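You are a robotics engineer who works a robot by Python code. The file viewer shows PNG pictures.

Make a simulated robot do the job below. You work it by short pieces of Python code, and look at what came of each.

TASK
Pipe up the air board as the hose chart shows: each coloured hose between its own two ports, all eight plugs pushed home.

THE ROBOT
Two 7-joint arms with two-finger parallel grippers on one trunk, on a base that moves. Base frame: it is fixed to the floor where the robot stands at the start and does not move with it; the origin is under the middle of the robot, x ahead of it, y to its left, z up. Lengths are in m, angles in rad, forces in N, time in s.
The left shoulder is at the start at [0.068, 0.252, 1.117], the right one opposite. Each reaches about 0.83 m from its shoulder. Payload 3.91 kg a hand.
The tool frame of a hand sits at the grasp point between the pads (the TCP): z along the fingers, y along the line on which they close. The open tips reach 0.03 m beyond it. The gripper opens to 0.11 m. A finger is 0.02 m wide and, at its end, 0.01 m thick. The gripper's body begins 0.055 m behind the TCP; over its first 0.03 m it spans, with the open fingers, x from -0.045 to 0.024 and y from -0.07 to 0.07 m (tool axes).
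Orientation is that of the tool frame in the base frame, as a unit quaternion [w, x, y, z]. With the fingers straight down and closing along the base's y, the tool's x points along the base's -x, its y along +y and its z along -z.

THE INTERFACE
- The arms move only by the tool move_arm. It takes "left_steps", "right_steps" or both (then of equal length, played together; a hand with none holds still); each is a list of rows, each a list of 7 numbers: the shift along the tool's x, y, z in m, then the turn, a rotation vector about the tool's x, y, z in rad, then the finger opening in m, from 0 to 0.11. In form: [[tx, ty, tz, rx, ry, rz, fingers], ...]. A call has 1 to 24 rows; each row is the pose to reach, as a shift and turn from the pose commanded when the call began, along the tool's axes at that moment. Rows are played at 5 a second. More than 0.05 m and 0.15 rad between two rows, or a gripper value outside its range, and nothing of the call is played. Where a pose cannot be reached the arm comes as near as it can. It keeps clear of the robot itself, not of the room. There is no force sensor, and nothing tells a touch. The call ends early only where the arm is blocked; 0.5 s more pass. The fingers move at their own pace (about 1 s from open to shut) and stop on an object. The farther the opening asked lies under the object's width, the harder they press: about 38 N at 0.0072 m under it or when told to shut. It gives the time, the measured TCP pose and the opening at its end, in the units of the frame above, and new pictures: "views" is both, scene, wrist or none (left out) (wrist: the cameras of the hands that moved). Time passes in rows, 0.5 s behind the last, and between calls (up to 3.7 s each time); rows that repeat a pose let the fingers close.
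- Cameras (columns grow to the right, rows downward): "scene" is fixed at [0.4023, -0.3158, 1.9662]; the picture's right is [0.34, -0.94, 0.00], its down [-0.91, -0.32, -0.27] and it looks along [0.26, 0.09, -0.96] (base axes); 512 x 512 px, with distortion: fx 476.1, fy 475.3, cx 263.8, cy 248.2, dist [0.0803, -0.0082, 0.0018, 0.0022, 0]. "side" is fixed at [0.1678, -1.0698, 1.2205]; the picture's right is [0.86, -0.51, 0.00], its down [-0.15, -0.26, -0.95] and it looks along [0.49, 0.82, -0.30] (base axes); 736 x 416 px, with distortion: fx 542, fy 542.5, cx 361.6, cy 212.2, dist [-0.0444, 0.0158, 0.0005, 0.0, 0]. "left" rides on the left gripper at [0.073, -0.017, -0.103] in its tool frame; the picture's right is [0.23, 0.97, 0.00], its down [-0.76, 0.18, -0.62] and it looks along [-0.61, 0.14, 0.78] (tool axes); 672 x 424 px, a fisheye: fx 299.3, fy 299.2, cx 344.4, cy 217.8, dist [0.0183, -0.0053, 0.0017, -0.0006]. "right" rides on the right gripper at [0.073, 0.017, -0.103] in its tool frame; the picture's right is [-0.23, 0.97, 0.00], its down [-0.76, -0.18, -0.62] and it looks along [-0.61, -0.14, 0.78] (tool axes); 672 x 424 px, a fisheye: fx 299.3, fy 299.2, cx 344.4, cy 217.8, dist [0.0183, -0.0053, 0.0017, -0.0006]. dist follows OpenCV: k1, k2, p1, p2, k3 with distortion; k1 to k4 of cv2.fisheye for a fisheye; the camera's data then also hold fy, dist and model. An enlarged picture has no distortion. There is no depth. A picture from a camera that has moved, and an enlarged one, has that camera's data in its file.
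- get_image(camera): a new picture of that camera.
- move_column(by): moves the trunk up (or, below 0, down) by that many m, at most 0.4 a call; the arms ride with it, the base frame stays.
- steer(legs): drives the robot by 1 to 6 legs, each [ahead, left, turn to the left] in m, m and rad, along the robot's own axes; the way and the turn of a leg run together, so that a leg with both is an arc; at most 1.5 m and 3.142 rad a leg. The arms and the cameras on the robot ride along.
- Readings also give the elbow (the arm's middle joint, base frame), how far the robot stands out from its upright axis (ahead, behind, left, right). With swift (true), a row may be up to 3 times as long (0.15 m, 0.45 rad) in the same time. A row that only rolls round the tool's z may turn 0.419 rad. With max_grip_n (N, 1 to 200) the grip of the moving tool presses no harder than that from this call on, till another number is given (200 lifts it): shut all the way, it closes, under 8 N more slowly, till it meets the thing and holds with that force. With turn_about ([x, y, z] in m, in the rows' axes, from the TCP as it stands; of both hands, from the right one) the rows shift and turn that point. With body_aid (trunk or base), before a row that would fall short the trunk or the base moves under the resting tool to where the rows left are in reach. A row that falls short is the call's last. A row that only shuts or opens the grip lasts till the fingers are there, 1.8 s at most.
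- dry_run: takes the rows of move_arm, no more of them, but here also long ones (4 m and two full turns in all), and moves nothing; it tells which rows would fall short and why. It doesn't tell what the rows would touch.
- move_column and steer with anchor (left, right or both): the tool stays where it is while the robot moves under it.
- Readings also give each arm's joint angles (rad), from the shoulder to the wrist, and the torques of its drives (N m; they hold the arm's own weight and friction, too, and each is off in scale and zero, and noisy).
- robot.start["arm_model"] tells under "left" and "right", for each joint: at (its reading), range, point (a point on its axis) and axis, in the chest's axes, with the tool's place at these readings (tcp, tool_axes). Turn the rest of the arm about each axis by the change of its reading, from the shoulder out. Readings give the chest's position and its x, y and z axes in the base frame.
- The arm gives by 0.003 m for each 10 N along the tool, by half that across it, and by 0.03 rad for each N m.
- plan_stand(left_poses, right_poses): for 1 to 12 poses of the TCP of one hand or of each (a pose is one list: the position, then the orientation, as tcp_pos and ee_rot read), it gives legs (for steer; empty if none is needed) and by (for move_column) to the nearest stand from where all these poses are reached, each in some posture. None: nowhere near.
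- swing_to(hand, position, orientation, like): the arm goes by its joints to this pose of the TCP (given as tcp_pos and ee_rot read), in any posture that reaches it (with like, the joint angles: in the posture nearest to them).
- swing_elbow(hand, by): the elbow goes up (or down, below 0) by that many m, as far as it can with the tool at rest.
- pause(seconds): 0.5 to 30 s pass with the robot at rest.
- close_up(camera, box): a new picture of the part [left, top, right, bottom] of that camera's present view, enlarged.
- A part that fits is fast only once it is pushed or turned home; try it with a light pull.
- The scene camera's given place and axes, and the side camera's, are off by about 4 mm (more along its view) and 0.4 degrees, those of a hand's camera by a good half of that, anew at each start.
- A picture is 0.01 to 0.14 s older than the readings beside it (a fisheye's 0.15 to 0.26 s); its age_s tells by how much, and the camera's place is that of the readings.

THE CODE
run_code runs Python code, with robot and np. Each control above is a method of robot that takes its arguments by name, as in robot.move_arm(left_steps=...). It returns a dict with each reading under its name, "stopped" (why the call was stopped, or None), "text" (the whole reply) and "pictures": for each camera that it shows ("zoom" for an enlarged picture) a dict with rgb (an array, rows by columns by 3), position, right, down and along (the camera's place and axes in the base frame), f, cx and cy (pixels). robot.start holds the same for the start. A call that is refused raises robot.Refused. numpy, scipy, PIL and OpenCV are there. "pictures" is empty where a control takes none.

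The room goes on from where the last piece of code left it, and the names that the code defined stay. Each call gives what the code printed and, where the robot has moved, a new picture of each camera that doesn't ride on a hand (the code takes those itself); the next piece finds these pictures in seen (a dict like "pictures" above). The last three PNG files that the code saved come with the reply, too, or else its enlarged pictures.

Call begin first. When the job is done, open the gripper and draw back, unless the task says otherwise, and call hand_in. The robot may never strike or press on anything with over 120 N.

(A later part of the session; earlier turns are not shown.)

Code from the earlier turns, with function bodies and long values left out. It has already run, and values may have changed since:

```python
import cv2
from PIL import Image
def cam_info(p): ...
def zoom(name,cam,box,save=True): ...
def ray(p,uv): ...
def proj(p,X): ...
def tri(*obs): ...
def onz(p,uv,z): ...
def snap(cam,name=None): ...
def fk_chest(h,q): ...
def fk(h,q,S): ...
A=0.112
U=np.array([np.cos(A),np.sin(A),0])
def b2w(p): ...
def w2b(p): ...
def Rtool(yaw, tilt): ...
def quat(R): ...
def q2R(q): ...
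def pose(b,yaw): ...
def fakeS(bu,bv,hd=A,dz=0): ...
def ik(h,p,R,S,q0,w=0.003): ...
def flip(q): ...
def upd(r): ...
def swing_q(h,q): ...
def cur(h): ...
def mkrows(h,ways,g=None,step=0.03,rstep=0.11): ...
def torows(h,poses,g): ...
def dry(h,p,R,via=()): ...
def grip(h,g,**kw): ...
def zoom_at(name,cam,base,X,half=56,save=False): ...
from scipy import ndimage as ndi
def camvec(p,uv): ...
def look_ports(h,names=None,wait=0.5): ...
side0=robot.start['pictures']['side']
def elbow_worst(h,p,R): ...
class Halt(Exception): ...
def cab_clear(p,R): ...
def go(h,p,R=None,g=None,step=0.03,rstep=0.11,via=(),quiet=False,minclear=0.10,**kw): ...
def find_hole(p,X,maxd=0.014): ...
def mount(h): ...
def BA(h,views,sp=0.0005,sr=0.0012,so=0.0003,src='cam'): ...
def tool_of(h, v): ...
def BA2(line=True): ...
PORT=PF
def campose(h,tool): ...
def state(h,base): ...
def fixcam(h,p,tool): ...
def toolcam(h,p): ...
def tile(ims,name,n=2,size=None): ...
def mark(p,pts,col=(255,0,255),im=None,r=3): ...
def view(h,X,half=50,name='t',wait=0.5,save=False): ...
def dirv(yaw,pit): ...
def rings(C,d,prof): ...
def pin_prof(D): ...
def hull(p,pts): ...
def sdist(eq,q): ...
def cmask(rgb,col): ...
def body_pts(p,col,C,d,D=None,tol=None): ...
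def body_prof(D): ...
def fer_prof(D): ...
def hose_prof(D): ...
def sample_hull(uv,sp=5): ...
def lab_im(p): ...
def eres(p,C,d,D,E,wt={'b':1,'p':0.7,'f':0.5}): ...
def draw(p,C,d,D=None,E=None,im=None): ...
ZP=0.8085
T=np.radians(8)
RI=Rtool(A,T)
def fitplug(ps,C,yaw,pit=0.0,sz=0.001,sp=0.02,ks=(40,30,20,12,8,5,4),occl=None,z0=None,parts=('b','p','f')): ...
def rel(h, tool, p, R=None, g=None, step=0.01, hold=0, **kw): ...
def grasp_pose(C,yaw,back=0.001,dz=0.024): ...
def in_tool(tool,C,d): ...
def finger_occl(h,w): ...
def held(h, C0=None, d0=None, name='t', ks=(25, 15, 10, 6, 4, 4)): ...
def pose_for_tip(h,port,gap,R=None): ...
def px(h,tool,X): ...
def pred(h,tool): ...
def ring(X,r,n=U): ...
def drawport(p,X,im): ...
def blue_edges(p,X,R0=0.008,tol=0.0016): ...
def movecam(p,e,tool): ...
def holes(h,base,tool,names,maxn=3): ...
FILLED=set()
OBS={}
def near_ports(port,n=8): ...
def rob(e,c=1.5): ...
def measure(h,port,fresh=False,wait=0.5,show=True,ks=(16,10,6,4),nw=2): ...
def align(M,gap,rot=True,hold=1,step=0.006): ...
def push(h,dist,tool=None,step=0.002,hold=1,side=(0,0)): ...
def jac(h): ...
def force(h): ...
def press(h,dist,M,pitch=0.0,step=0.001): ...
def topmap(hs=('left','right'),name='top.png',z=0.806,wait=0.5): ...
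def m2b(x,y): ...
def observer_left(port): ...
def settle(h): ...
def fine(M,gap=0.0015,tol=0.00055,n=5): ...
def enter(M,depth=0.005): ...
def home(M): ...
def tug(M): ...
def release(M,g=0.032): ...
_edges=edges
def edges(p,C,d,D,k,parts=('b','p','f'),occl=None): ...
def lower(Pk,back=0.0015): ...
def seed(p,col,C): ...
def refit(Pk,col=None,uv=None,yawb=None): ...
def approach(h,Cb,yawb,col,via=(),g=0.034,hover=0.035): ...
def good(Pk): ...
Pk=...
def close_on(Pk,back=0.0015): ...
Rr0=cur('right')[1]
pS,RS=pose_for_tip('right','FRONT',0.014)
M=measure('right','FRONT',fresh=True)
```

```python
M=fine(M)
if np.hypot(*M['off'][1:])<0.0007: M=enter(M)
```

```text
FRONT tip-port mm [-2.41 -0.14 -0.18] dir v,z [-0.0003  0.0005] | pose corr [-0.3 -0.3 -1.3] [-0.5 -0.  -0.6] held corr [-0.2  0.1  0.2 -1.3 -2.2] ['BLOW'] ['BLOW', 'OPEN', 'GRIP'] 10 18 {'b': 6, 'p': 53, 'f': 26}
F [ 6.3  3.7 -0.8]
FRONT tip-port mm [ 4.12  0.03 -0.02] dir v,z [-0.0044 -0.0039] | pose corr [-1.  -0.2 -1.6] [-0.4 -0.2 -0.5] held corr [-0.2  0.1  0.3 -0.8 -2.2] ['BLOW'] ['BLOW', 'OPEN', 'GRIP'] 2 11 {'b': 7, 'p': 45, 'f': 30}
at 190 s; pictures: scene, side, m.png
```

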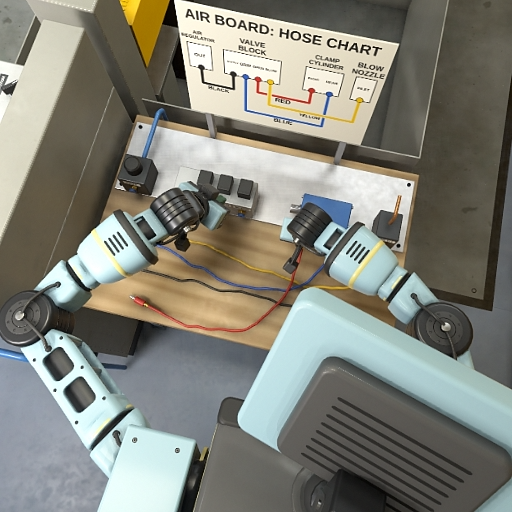

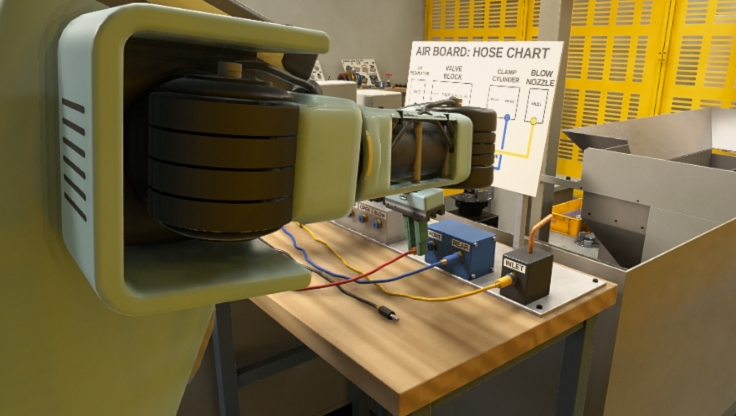

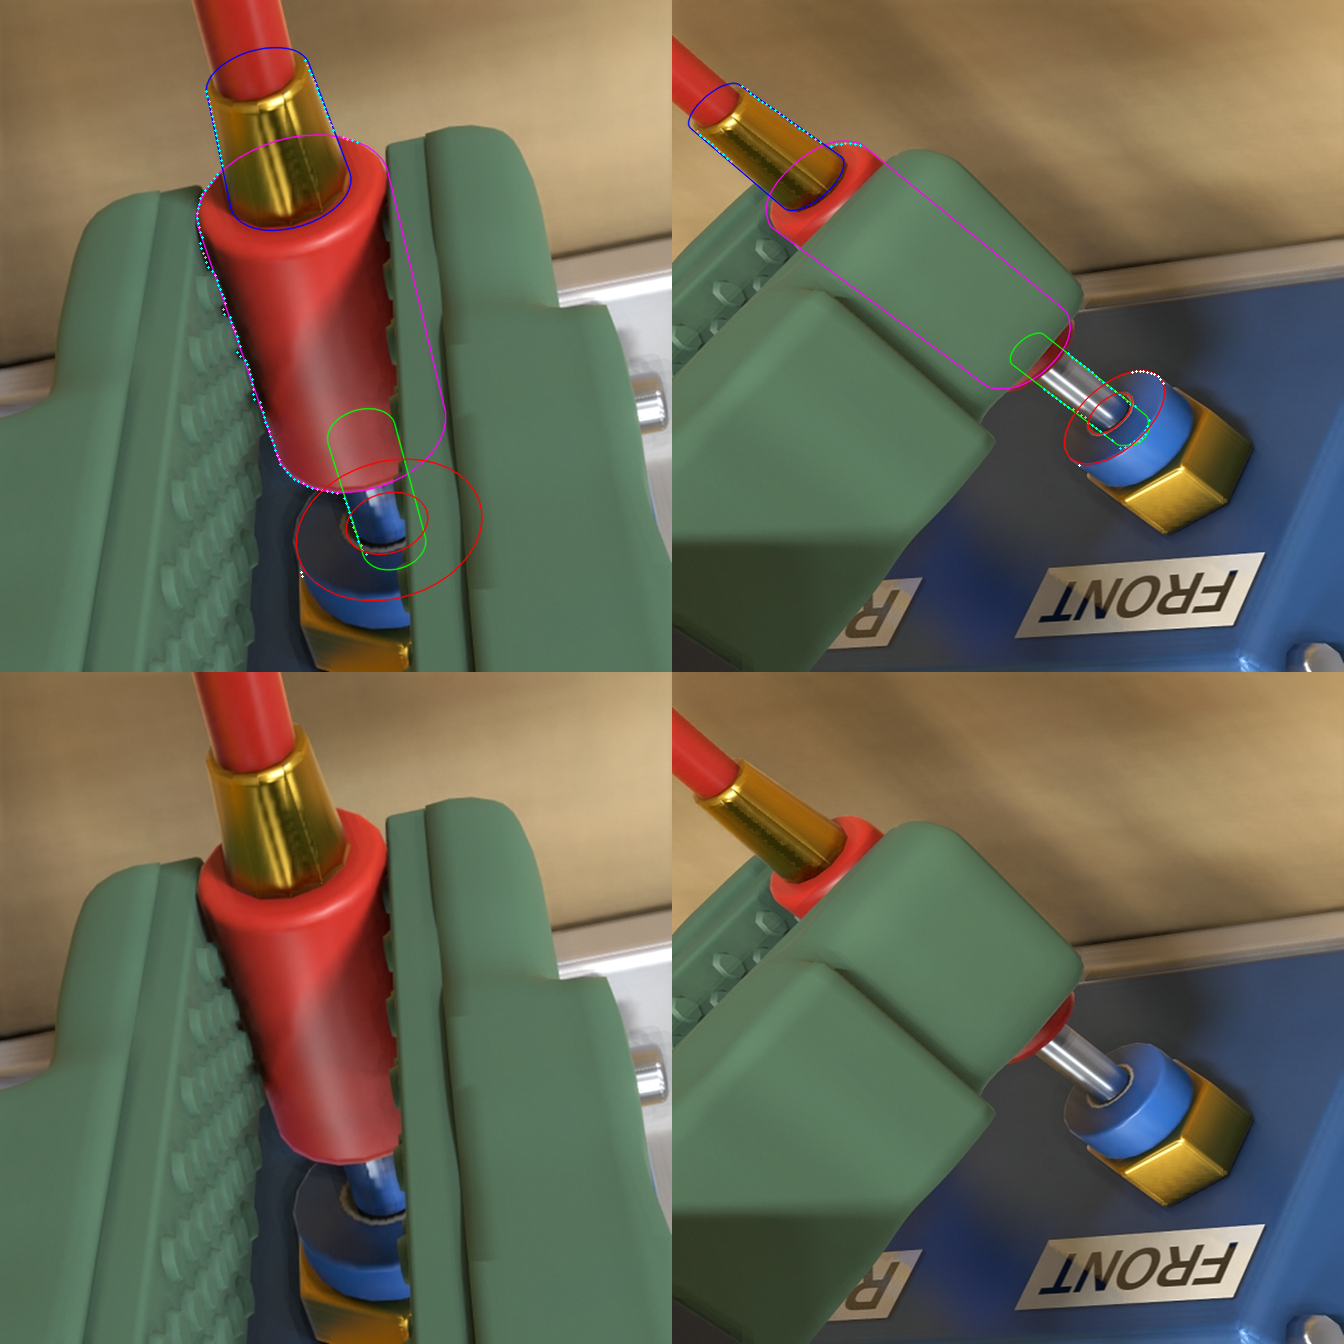

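```python
def finish(M):
    M=home(M)
    if M['off'][0]>0.016:
        M=tug(M)
        if M['off'][0]>0.0158: release(M)
    return M
M=finish(M)
```

```text
F [11.5  3.4  1. ]
F [14.5  4.9 -2.4]
FRONT tip-port mm [16.38  0.04  0.42] dir v,z [-0.0002  0.0042] | pose corr [ 0.4 -0.7 -0.8] [-1.4 -0.3  0.2] held corr [-0.2  0.1  0.3  1.7  6.3] ['BLOW'] ['BLOW', 'OPEN', 'GRIP'] 1 0 {'b': 8, 'f': 26}
F [19.4  7.2 -2.5]
FRONT tip-port mm [16.4   0.06  0.5 ] dir v,z [-0.0026  0.0046] | pose corr [ 0.5 -0.6 -0.3] [-1.7 -0.5  0.5] held corr [-0.2  0.1  0.3  1.2  5.2] ['BLOW'] ['BLOW', 'OPEN', 'GRIP'] 1 0 {'b': 7, 'f': 25}
F [1.5 1.  0.5]
F [-1.4 -1.   1.7]
F [-5.6 -1.2  1.9]
FRONT tip-port mm [16.36  0.06  0.71] dir v,z [0.007  0.0246] | pose corr [ 0.5 -1.  -0.9] [ 0.2  0.2 -1.2] held corr [-0.1  0.1  0.1  3.   9.2] ['BLOW'] ['BLOW', 'OPEN', 'GRIP'] 0 0 {'b': 7, 'f': 28}
F [2.6 2.6 1. ]
grip 0.0326
right at [ 0.7112 -0.3814  0.9253] err [ 1.3  0.2 -0.8] rot [0. 0. 0.] g 0.0326 elb [ 0.5179 -0.6391  1.131 ] q [1.977, -0.175, -1.628, 0.916, -1.709, 1.438, -2.039]
at 202 s; pictures: scene, side, m.png
```

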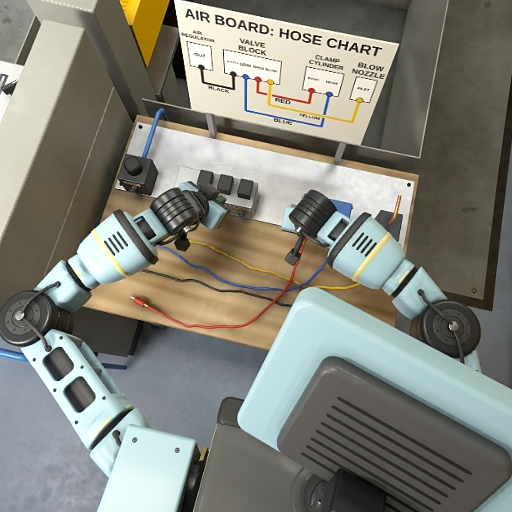

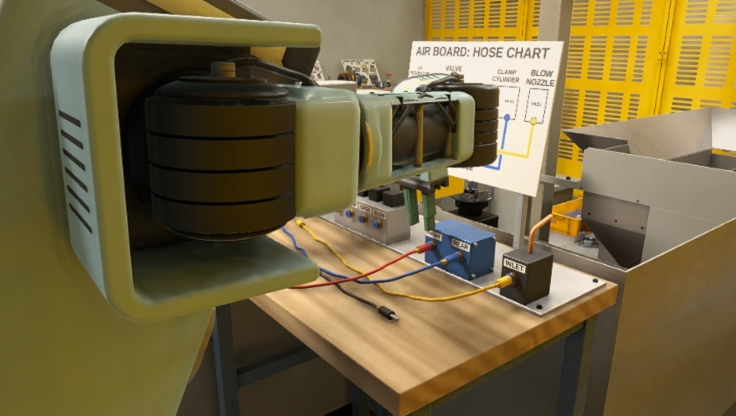

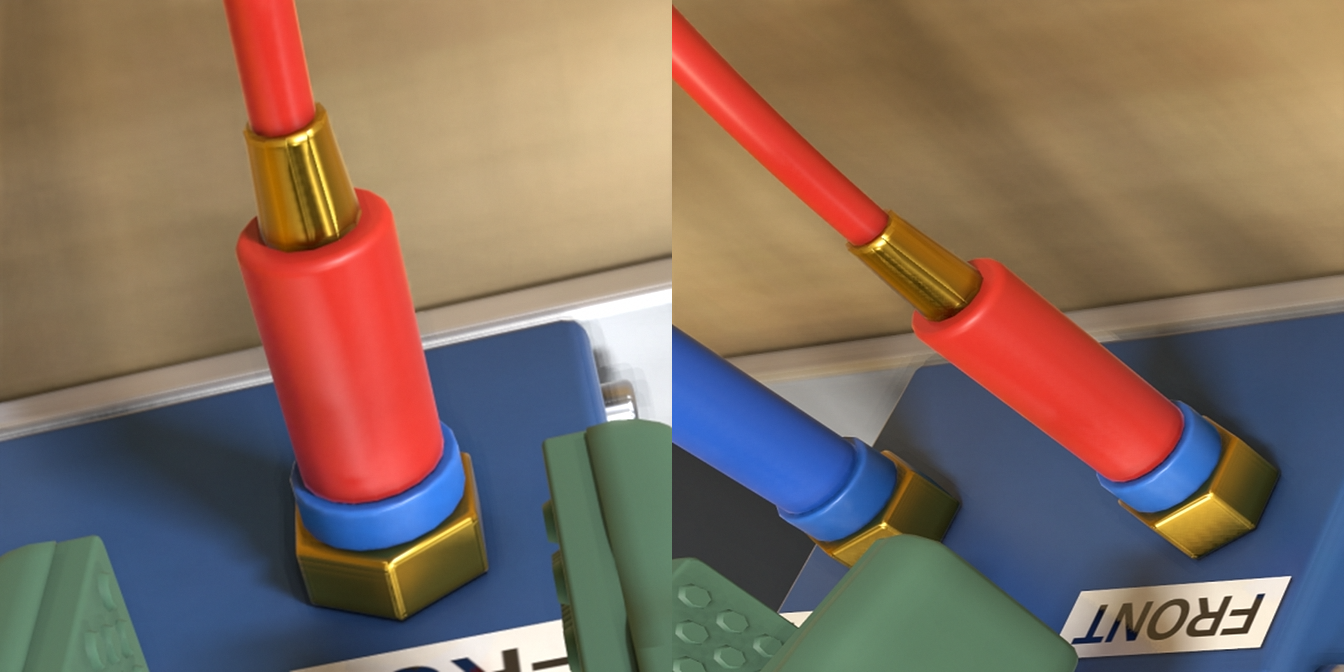

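```python
def observer_right(port,dv=-0.25):
    v=w2b(PORT[port])[1]+dv
    go('right',b2w([0.72,v,0.94]),Rtool(A+0.5,np.radians(33)),g=0.0)
observer_right('BLOW')
Pk=approach('left',[0.676,0.0],np.pi/2-0.17,'Y',via=[(b2w([0.68,-0.08,0.95]),Rtool(A+0.7,T))])
Image.fromarray(Pk['p']['base']['rgb']).save('u.png')
if good(Pk): Pk=lower(Pk)
else: tile(Pk['ims'],'t.png',1)
```

```text
right at [ 0.719  -0.4689  0.9402] err [-0.8 -2.1  0.2] rot [ 0.003 -0.008  0.001] g 0.0 elb [ 0.5199 -0.8058  1.14  ] q [2.011, 0.321, -1.705, 1.63, -2.066, 1.059, -2.171]
left at [ 0.6757 -0.0016  0.864 ] err [ 0.1  2.7 -3.5] rot [-0.005  0.006  0.002] g 0.034 elb [0.3728 0.051  1.0883] q [1.7, 1.052, -1.374, 1.412, -1.847, 1.491, -1.379]
plug [ 0.6764 -0.0038  0.8089] yaw 1.389095221376613 pit -0.01003146427041766 (185, np.float64(0.03))
plug [ 0.6771 -0.003   0.8095] yaw 1.389221794110504 (213, np.float64(0.026)) in tool [ 1.1  2.1 30.1] [-0.9893 -0.0073  0.1455]
at 210 s; pictures: scene, side, u.png, t.png
```

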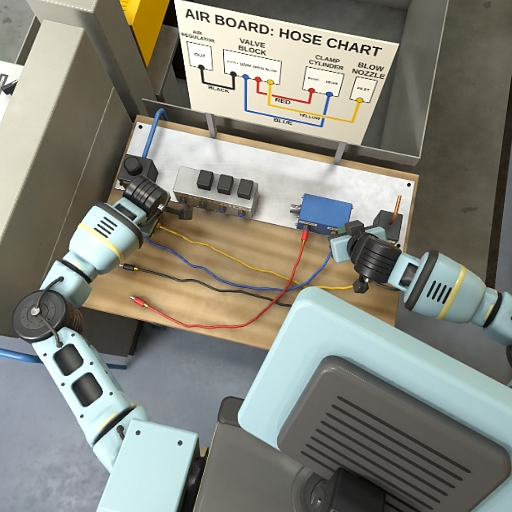

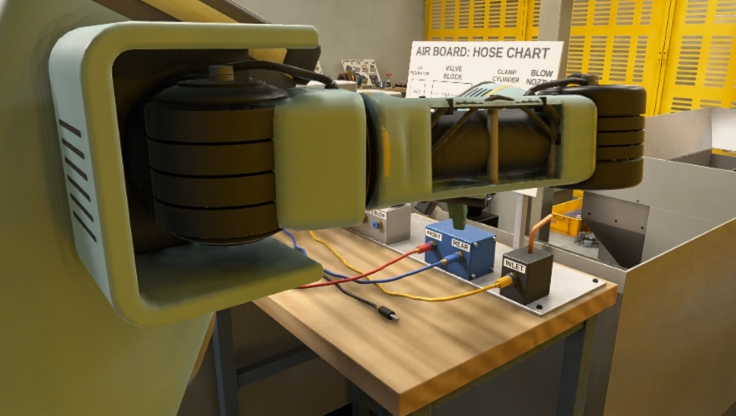

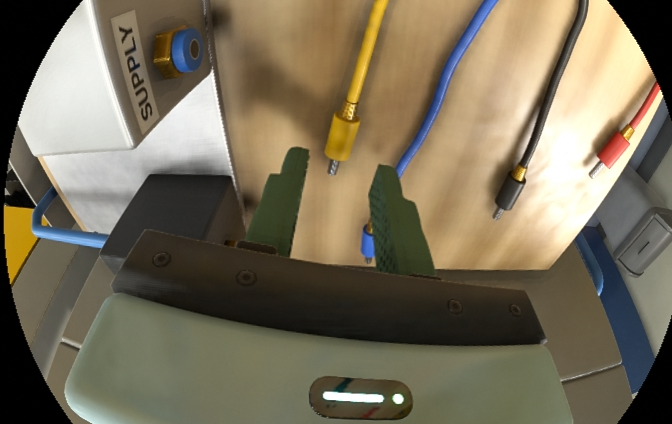

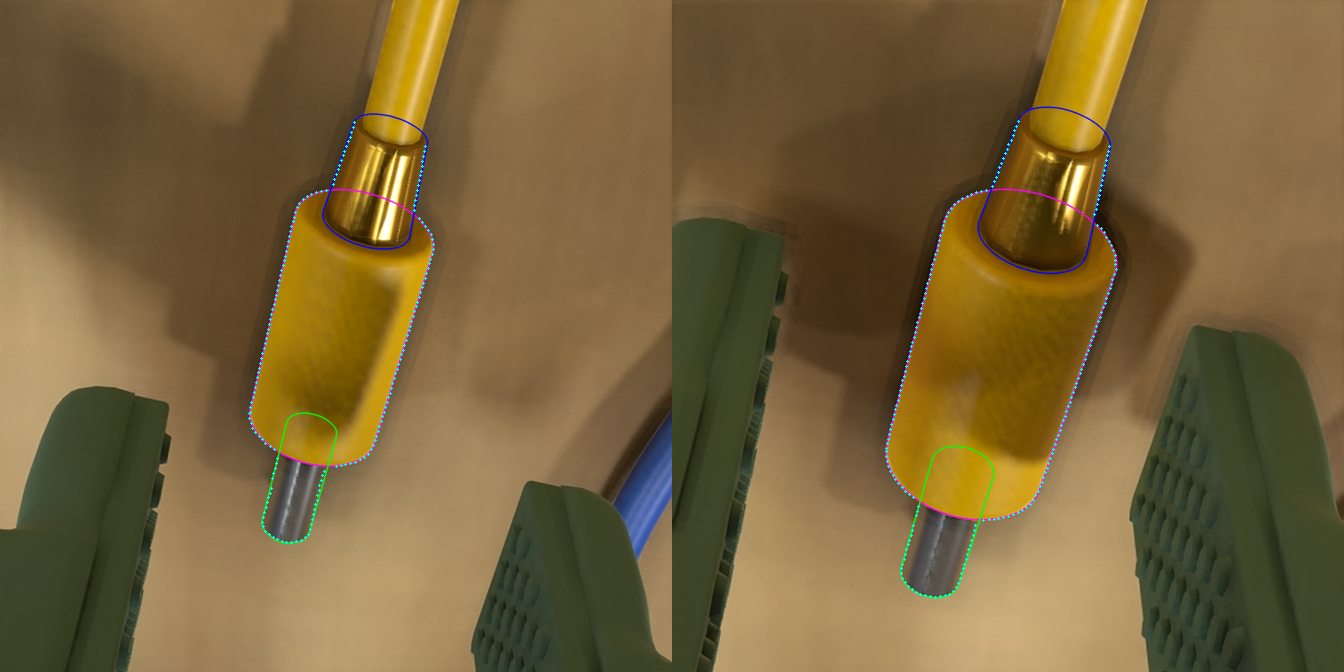

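```python
i1=close_on(Pk)
Rr0=cur('left')[1]
go('left',b2w([0.665,-0.01,0.90]),Rr0,step=0.015)
go('left',b2w([0.655,-0.09,0.92]),Rtool(A+0.3,T),step=0.015,rstep=0.08)
pS,RS=pose_for_tip('left','BLOW',0.014)
go('left',pS,RS,via=[(b2w([0.665,-0.20,0.905]),RI)],step=0.015,rstep=0.08)
settle('left')
M=measure('left','BLOW',fresh=True);Image.fromarray(OBS['right'][1]['rgb']).save('u.png')
```

```text
grip 0.0137
held C [-2.18 -0.19 23.81] tip(level) [ 34.37   0.04 -23.85] yaw,pit [ 0.008  -0.0197] (144, np.float64(0.07)) w 0.0137
left at [ 0.6628 -0.011   0.8998] err [-2.1 -1.3 -0.2] rot [-0.004 -0.004 -0.002] g 0.0137 elb [0.3661 0.0597 1.1023] q [1.738, 1.094, -1.34, 1.518, -1.838, 1.578, -1.344]
left at [ 0.6558 -0.0897  0.9196] err [ 0.7  0.4 -0.4] rot [-0.    -0.001 -0.002] g 0.0137 elb [0.3639 0.0591 1.1061] q [1.766, 1.103, -1.354, 1.751, -1.798, 1.496, -2.208]
left at [ 0.6878 -0.2162  0.8735] err [ 2.1  1.  -1.4] rot [-0.002  0.001  0.002] g 0.0137 elb [ 0.4364 -0.0088  1.0805] q [1.742, 0.803, -1.428, 1.669, -1.876, 1.438, -2.278]
BLOW tip-port mm [-13.02  -0.03  -1.63] dir v,z [ 0.0108 -0.0146] | pose corr [-0.3  0.1  0.2] [ 0.1 -0.2 -0.1] held corr [ 0.5  0.1 -0.7  1.6  6.1] ['GRIP', 'SUP'] ['OPEN', 'GRIP'] 20 3 {'b': 16, 'p': 56, 'f': 14}
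at 220 s; pictures: scene, side, m.png, u.png
```

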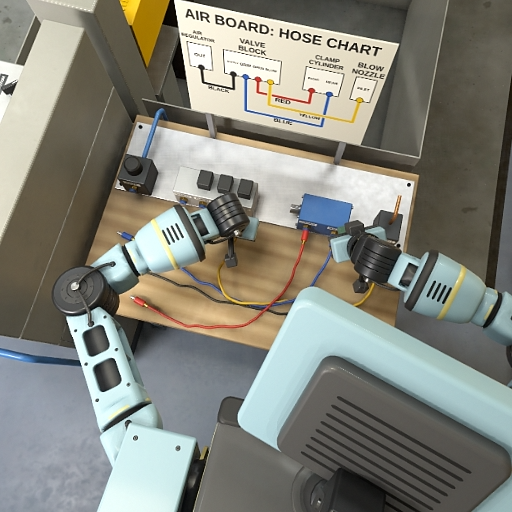

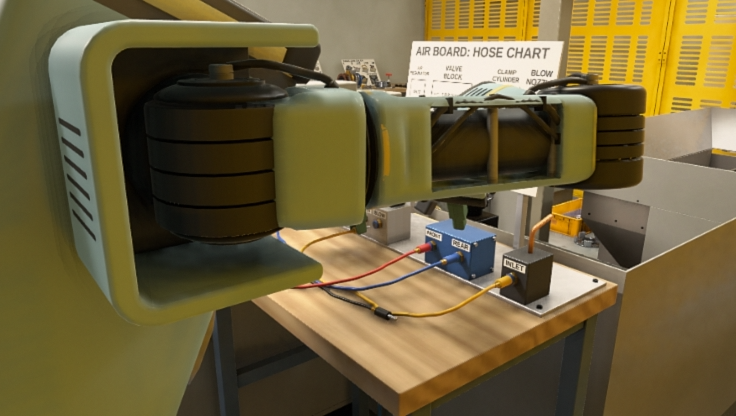

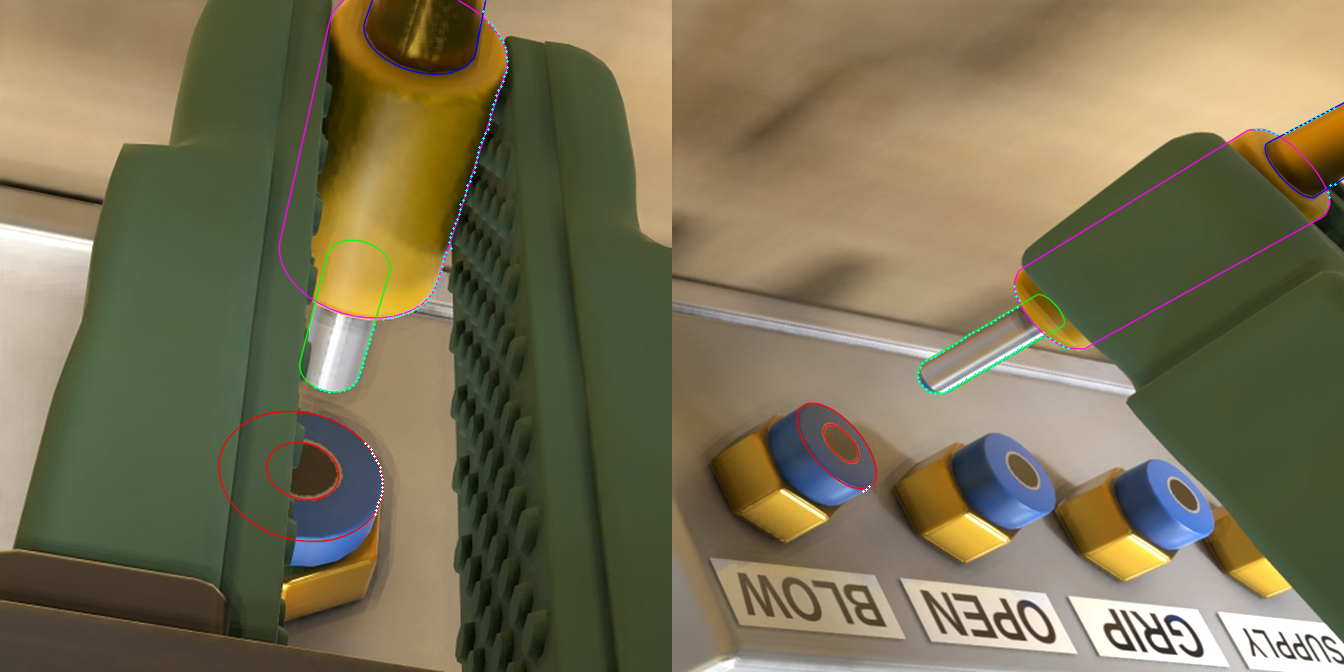

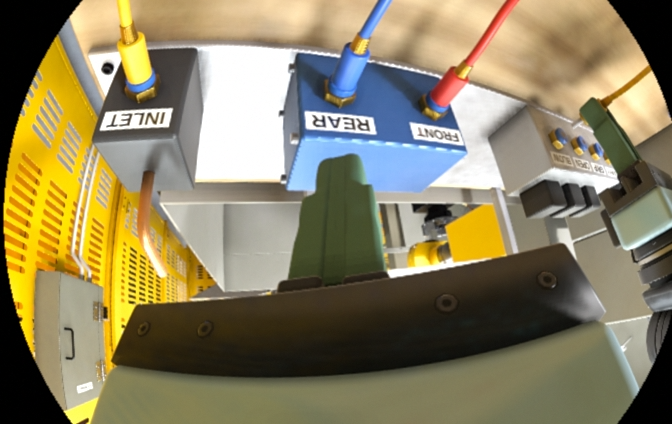

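```python
def blue_edges(p,X,R0=0.008,tol=0.0016):
    l=lab_im(p)
    uv,eq=hull(p,rings(X,U,[(0,R0),(0.005,R0)]));q,nn=sample_hull(uv,4)
    k=tol*p['f']/((X-p['position'])@p['along']);t=np.arange(-k,k,0.5)
    sd=sdist(hull(p,ring(X,R0))[1],q);front=(sd>-1)&(sd<1.5)
    q,nn=q[front],nn[front];S=q[:,None]+nn[:,None]*t[None,:,None]
    b=ndi.map_coordinates(-l[...,2],[S[...,1],S[...,0]],order=1);gr=ndi.map_coordinates(p['green'].astype(float),[S[...,1],S[...,0]],order=0)
    g=-np.gradient(b,0.5,axis=1);j=g.argmax(1);out=[]
    for i in range(len(q)):
        a,c=max(j[i]-8,0),min(j[i]+10,len(t))
        if g[i,j[i]]>1.3 and b[i,a]>3 and gr[i,a:c].max()==0 and 3<j[i]<len(t)-3: out.append(S[i,j[i]])
    return np.array(out).reshape(-1,2)
M=fine(M)
if np.hypot(*M['off'][1:])<0.0007: M=enter(M)
```

```text
BLOW tip-port mm [-3.29  0.24  1.09] dir v,z [-0.0004  0.0043] | pose corr [-0.8  0.2  0. ] [-0.  -0.2 -0.1] held corr [ 0.1  0.1 -0.1 -2.1  1.8] ['GRIP'] ['OPEN', 'OUT'] 23 5 {'b': 16, 'p': 54, 'f': 28}
BLOW tip-port mm [-1.18  0.6   1.12] dir v,z [-0.0017  0.0067] | pose corr [-0.3 -0.2 -0.3] [-0.  -0.2 -0. ] held corr [ 0.1  0.  -0.1 -0.7  1.6] ['OPEN'] ['OUT'] 22 3 {'b': 15, 'p': 53, 'f': 34}
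BLOW tip-port mm [-1.84 -0.38 -0.14] dir v,z [-0.0021  0.0057] | pose corr [-1.  -0.4  0.4] [-0.1 -0.2 -0.1] held corr [-0.1 -0.   0.1 -0.8 -0.9] ['OPEN'] ['OPEN', 'OUT'] 26 5 {'b': 14, 'p': 54, 'f': 33}
F [ 2.5 -2.2 -0.4]
BLOW tip-port mm [ 4.8  -0.04 -0.16] dir v,z [0.     0.0049] | pose corr [-0.1 -0.7 -0.7] [-0.1 -0.2  0.2] held corr [ 0.  -0.  -0.  -1.7  2.4] ['OPEN'] ['OUT'] 19 2 {'b': 13, 'p': 40, 'f': 37}
at 226 s; pictures: scene, side, m.png
```

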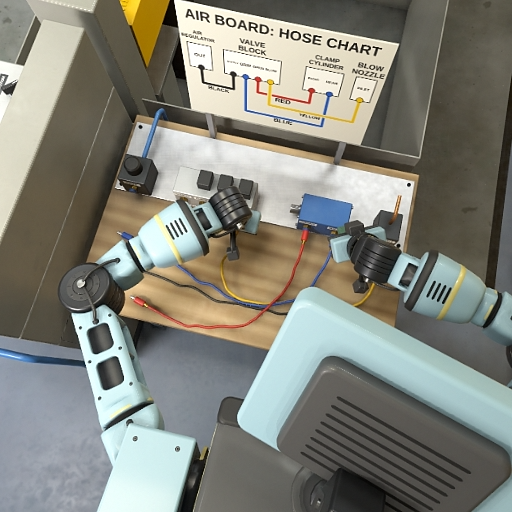

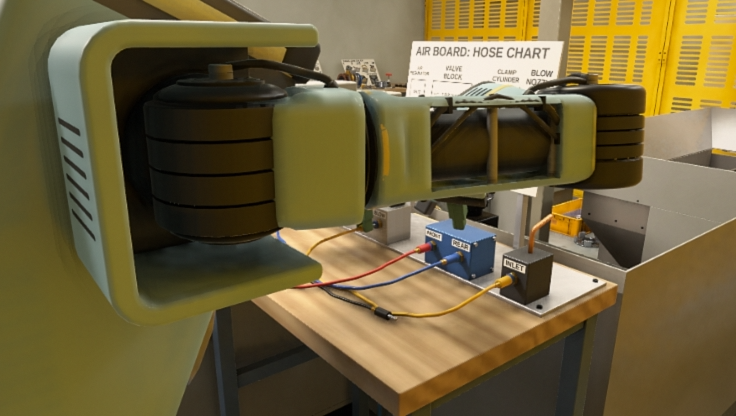

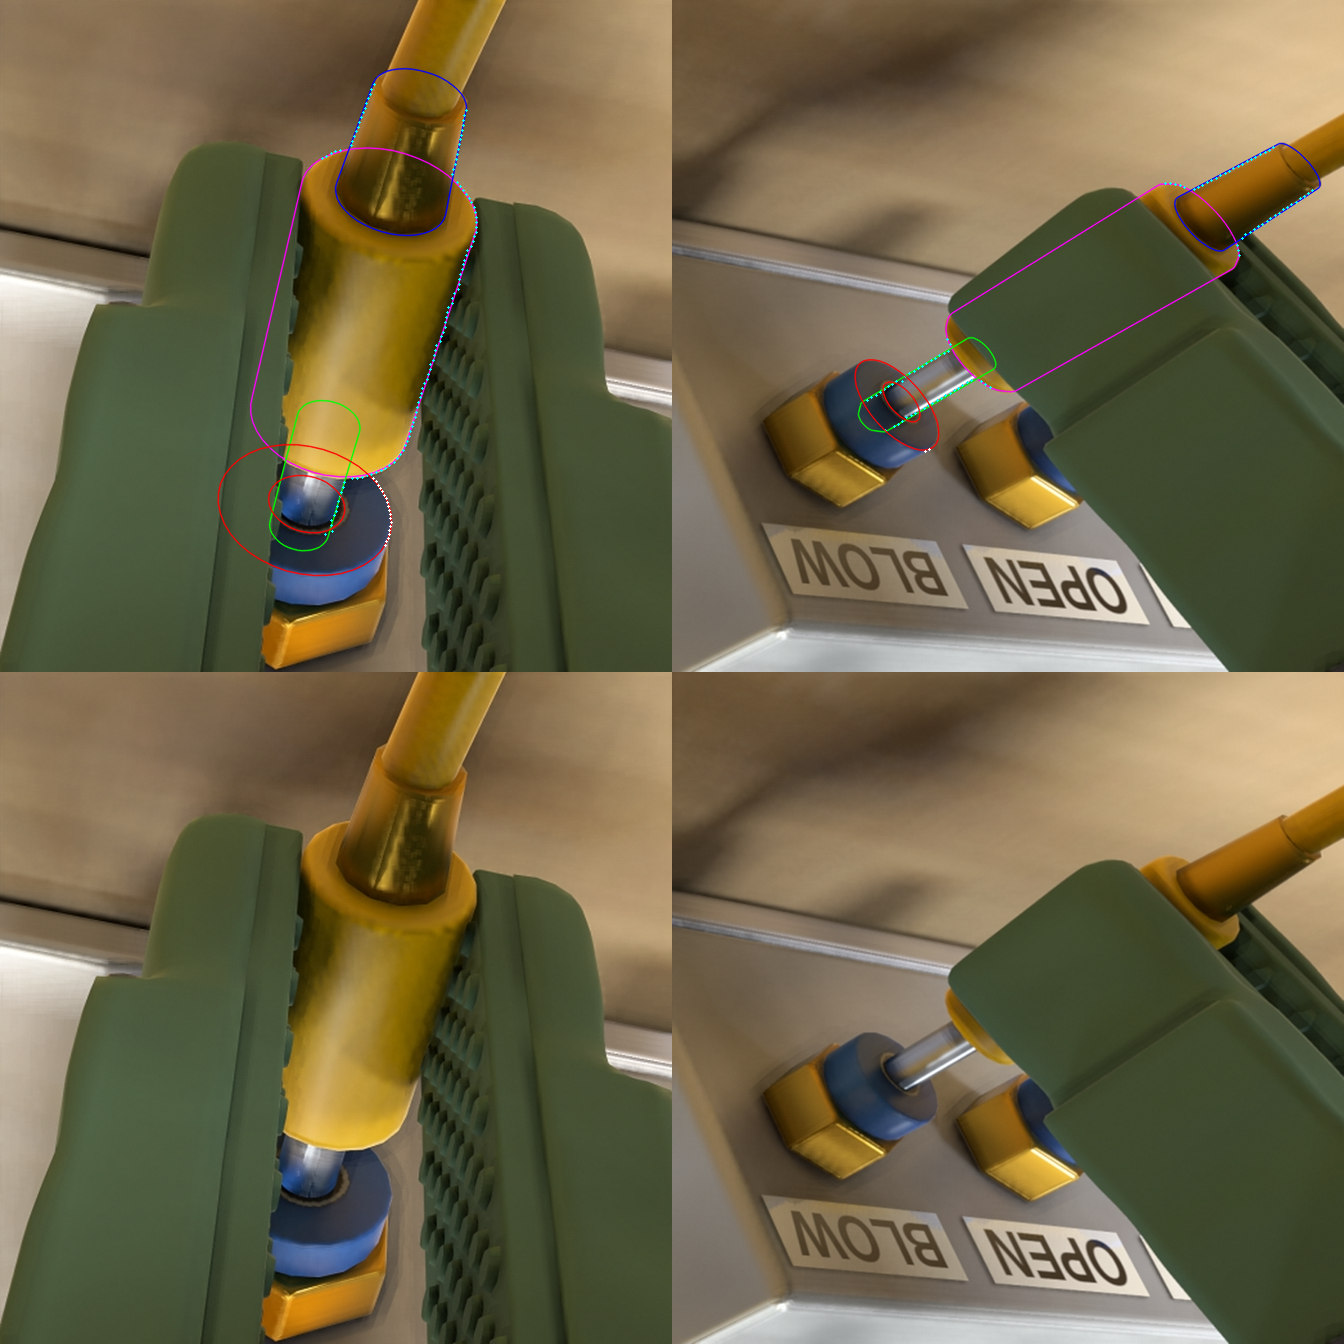

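```python
M=finish(M)
if 'BLOW' in FILLED:
    go('left',b2w([0.62,-0.17,1.06]),Rtool(A,np.radians(-8)),g=0.11,minclear=0.095)
    go('right',b2w([0.58,-0.46,1.06]),Rtool(A,np.radians(-8)),g=0.11)
    topmap()
```

```text
F [10.7 -1.3 -1.7]
F [14.7 -3.4 -2.1]
BLOW tip-port mm [16.45 -0.1   0.38] dir v,z [-0.0028  0.017 ] | pose corr [-0.1 -0.5 -0.5] [-0.9  0.3  0.1] held corr [-0.1 -0.1  0.1 -3.5 14.6] ['OPEN'] ['SUP', 'OUT'] 3 1 {'b': 11, 'f': 34}
F [16.5 -2.8 -2. ]
BLOW tip-port mm [16.44 -0.12  0.36] dir v,z [-0.0033  0.0148] | pose corr [-0.  -0.6 -0.5] [-1.   0.4  0.2] held corr [-0.1 -0.1  0.2 -3.8 13.3] ['OPEN'] ['SUP', 'OUT'] 3 0 {'b': 11, 'f': 34}
F [19.5 -3.  -3.2]
BLOW tip-port mm [16.44 -0.12  0.48] dir v,z [-0.0031  0.019 ] | pose corr [-0.1 -0.5 -0.4] [-1.1  0.6  0.3] held corr [-0.1 -0.1  0.1 -3.8 14.7] ['OPEN'] ['SUP', 'OUT'] 3 2 {'b': 11, 'f': 34}
F [ 5.6 -2.4 -2.2]
F [ 3.  -2.8 -2.2]
F [-0.1 -2.8  0. ]
F [-2.5 -3.2  0.1]
BLOW tip-port mm [16.33 -0.17  0.59] dir v,z [-0.0038  0.0336] | pose corr [-0.2 -0.3 -0.5] [ 0.1 -0.3 -0.6] held corr [-0.  -0.1  0.  -4.  17.3] ['OPEN'] ['SUP', 'OUT'] 4 1 {'b': 10, 'f': 35}
F [ 1.5 -2.6 -1. ]
grip 0.0315
left at [ 0.7074 -0.2182  0.9244] err [-3.7 -0.4 -0.5] rot [0. 0. 0.] g 0.0315 elb [ 0.4491 -0.0116  1.0999] q [1.82, 0.775, -1.384, 1.62, -1.834, 1.51, -2.325]
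left at [ 0.6189 -0.1685  1.0573] err [-1.2  1.3 -2.7] rot [-0.     0.001 -0.002] g 0.1093 elb [0.4176 0.0216 1.1688] q [2.094, 0.92, -1.372, 1.709, -1.384, 1.913, -2.311]
right at [ 0.579  -0.4629  1.0617] err [-0.7 -3.   1.7] rot [-0.     0.005  0.004] g 0.1098 elb [ 0.5224 -0.7547  1.2092] q [2.199, 0.173, -1.494, 1.541, -1.255, 1.709, -1.738]
at 244 s; pictures: scene, side, m.png, top.png
```

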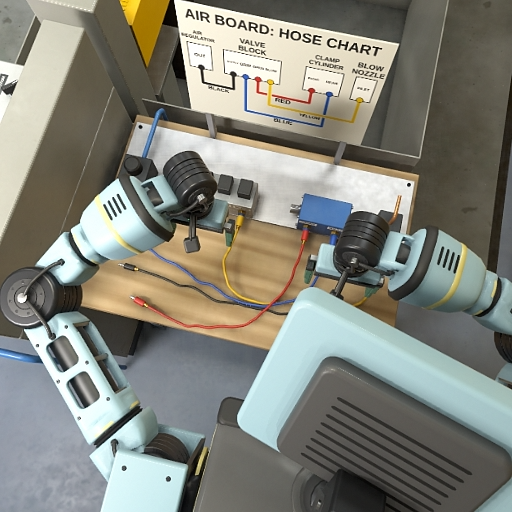

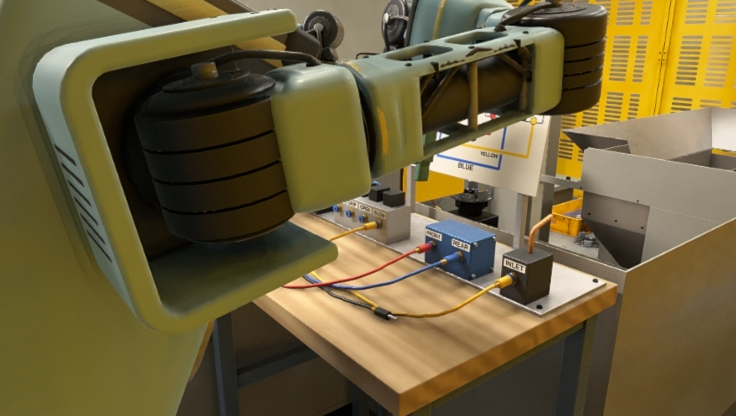

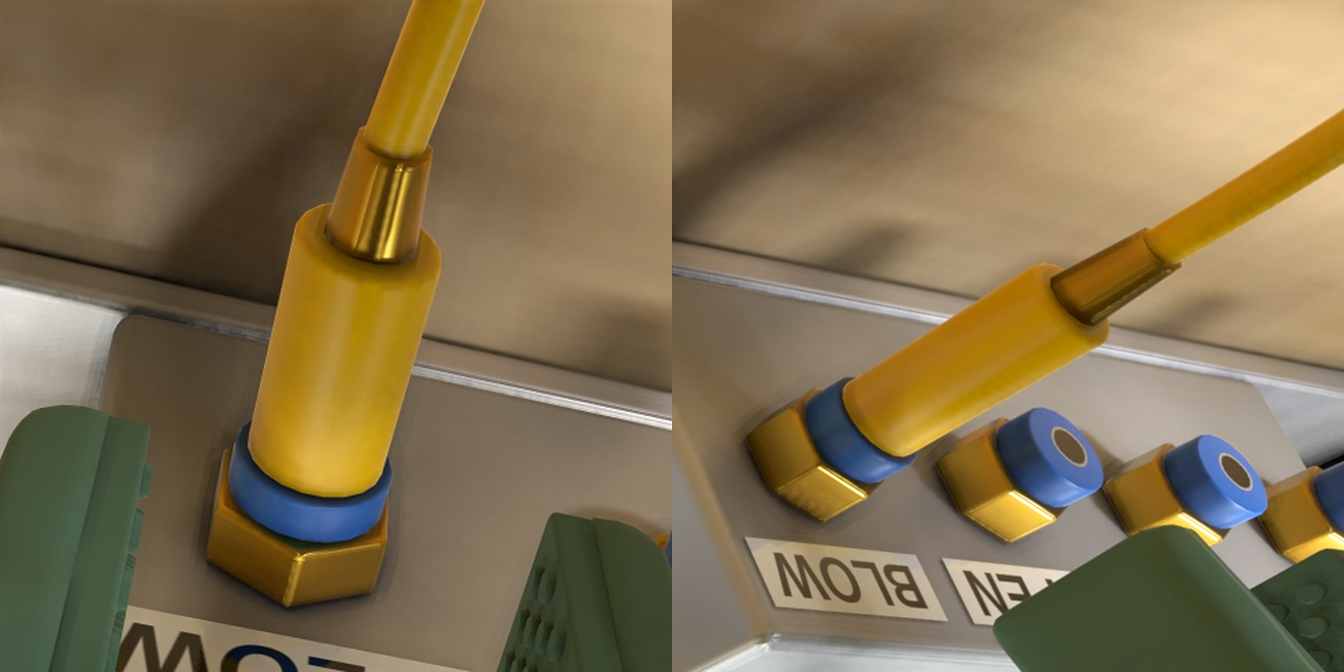

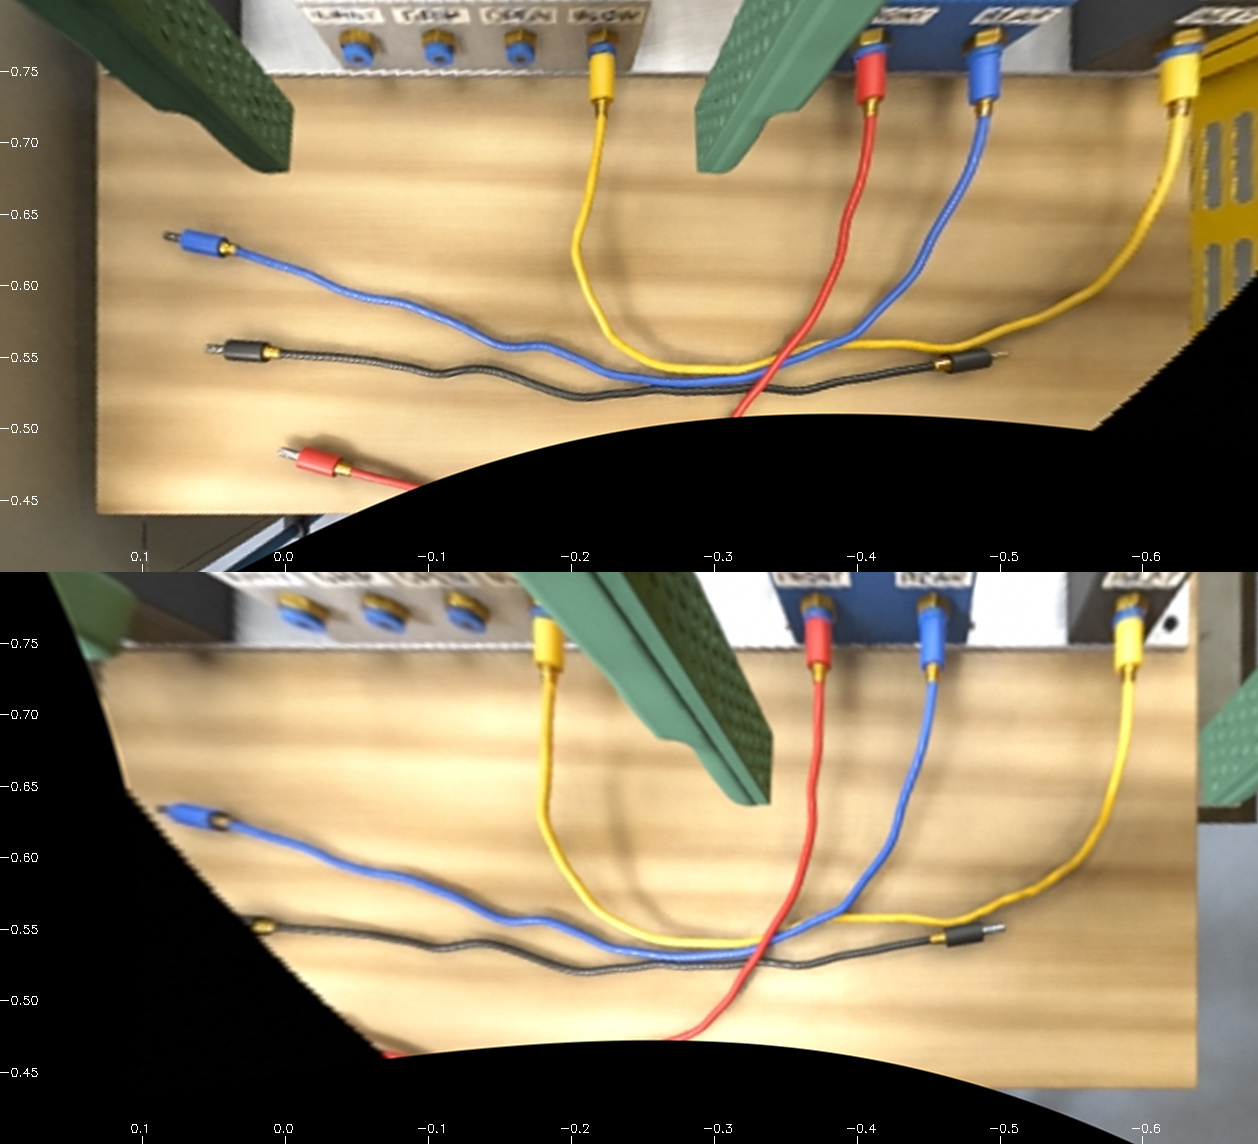

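```python
go('right',b2w([0.70,-0.46,0.98]),Rtool(A+0.4,np.radians(25)),g=0.0)
observer_right('OPEN',-0.26)
Pk=approach('left',m2b(317,461),np.pi/2-0.27,'R',via=[(b2w([0.50,-0.20,0.98]),Rtool(A+0.8,T)),(b2w([0.47,-0.08,0.93]),Rtool(A+1.3,T))])
Image.fromarray(Pk['p']['base']['rgb']).save('u.png')
if good(Pk): Pk=lower(Pk)
else: tile(Pk['ims'],'t.png',1)
```

```text
right at [ 0.7026 -0.4555  0.9804] err [2.1 4.8 0.4] rot [-0.001  0.001 -0.003] g 0.0 elb [ 0.5243 -0.7799  1.1654] q [2.084, 0.239, -1.641, 1.566, -1.871, 1.262, -2.147]
right at [ 0.7182 -0.4282  0.94  ] err [-1.6 -1.4  0. ] rot [-0.     0.002 -0.006] g 0.0 elb [ 0.5289 -0.7647  1.1381] q [2.0, 0.204, -1.691, 1.529, -2.056, 1.086, -2.157]
Traceback (most recent call last):
  File "code58", line 3, in <module>
    Pk=approach('left',m2b(317,461),np.pi/2-0.27,'R',via=[(b2w([0.50,-0.20,0.98]),Rtool(A+0.8,T)),(b2w([0.47,-0.08,0.93]),Rtool(A+1.3,T))])
  File "code50", line 17, in approach
    go(h,pg+[0,0,hover],Rg,g=g,via=via)
    ~~^^^^^^^^^^^^^^^^^^^^^^^^^^^^^^^^^
  File "code20", line 12, in go
    if c<minclear: raise Halt('elbow clearance %.3f'%c)
                   ^^^^^^^^^^^^^^^^^^^^^^^^^^^^^^^^^^^^
Halt: elbow clearance 0.098
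at 247 s; pictures: scene, side
```

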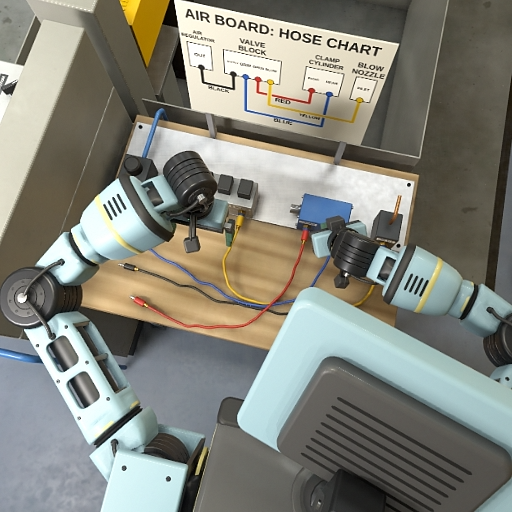

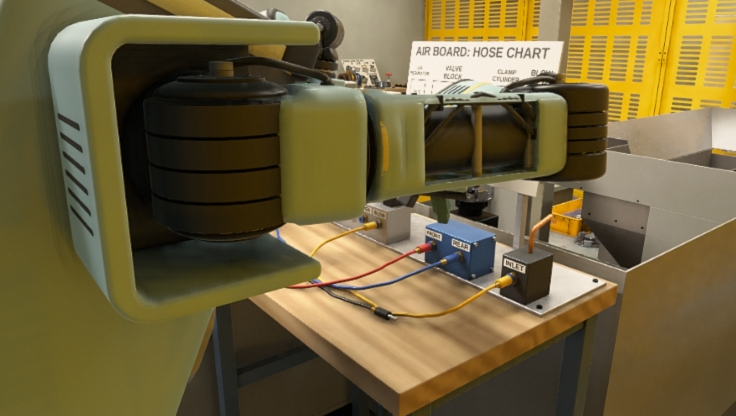

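```python
go.__defaults__=tuple(0.09 if (isinstance(d,float) and d==0.10) else d for d in go.__defaults__);print(go.__defaults__)
Pk=approach('left',m2b(317,461),np.pi/2-0.27,'R',via=[(b2w([0.50,-0.20,0.98]),Rtool(A+0.8,T)),(b2w([0.465,-0.09,0.91]),Rtool(A+1.3,T))])
Image.fromarray(Pk['p']['base']['rgb']).save('u.png')
if good(Pk): Pk=lower(Pk)
else: tile(Pk['ims'],'t.png',1)
```

```text
(None, None, 0.03, 0.11, (), False, 0.09)
left at [ 0.4782 -0.0256  0.8716] err [2.  0.7 4.1] rot [-0.005  0.002 -0.001] g 0.0344 elb [0.2176 0.1086 1.1368] q [1.808, 1.574, -1.67, 2.211, -1.887, 1.375, -1.157]
plug [ 0.4766 -0.0246  0.8087] yaw 1.2914851675354295 pit -0.00412532119131067 (178, np.float64(0.026))
plug [ 0.4767 -0.024   0.8089] yaw 1.29305957511648 (214, np.float64(0.035)) in tool [-1.6 -0.4 28. ] [-0.9896 -0.0005  0.1437]
at 252 s; pictures: scene, side, u.png, t.png
```

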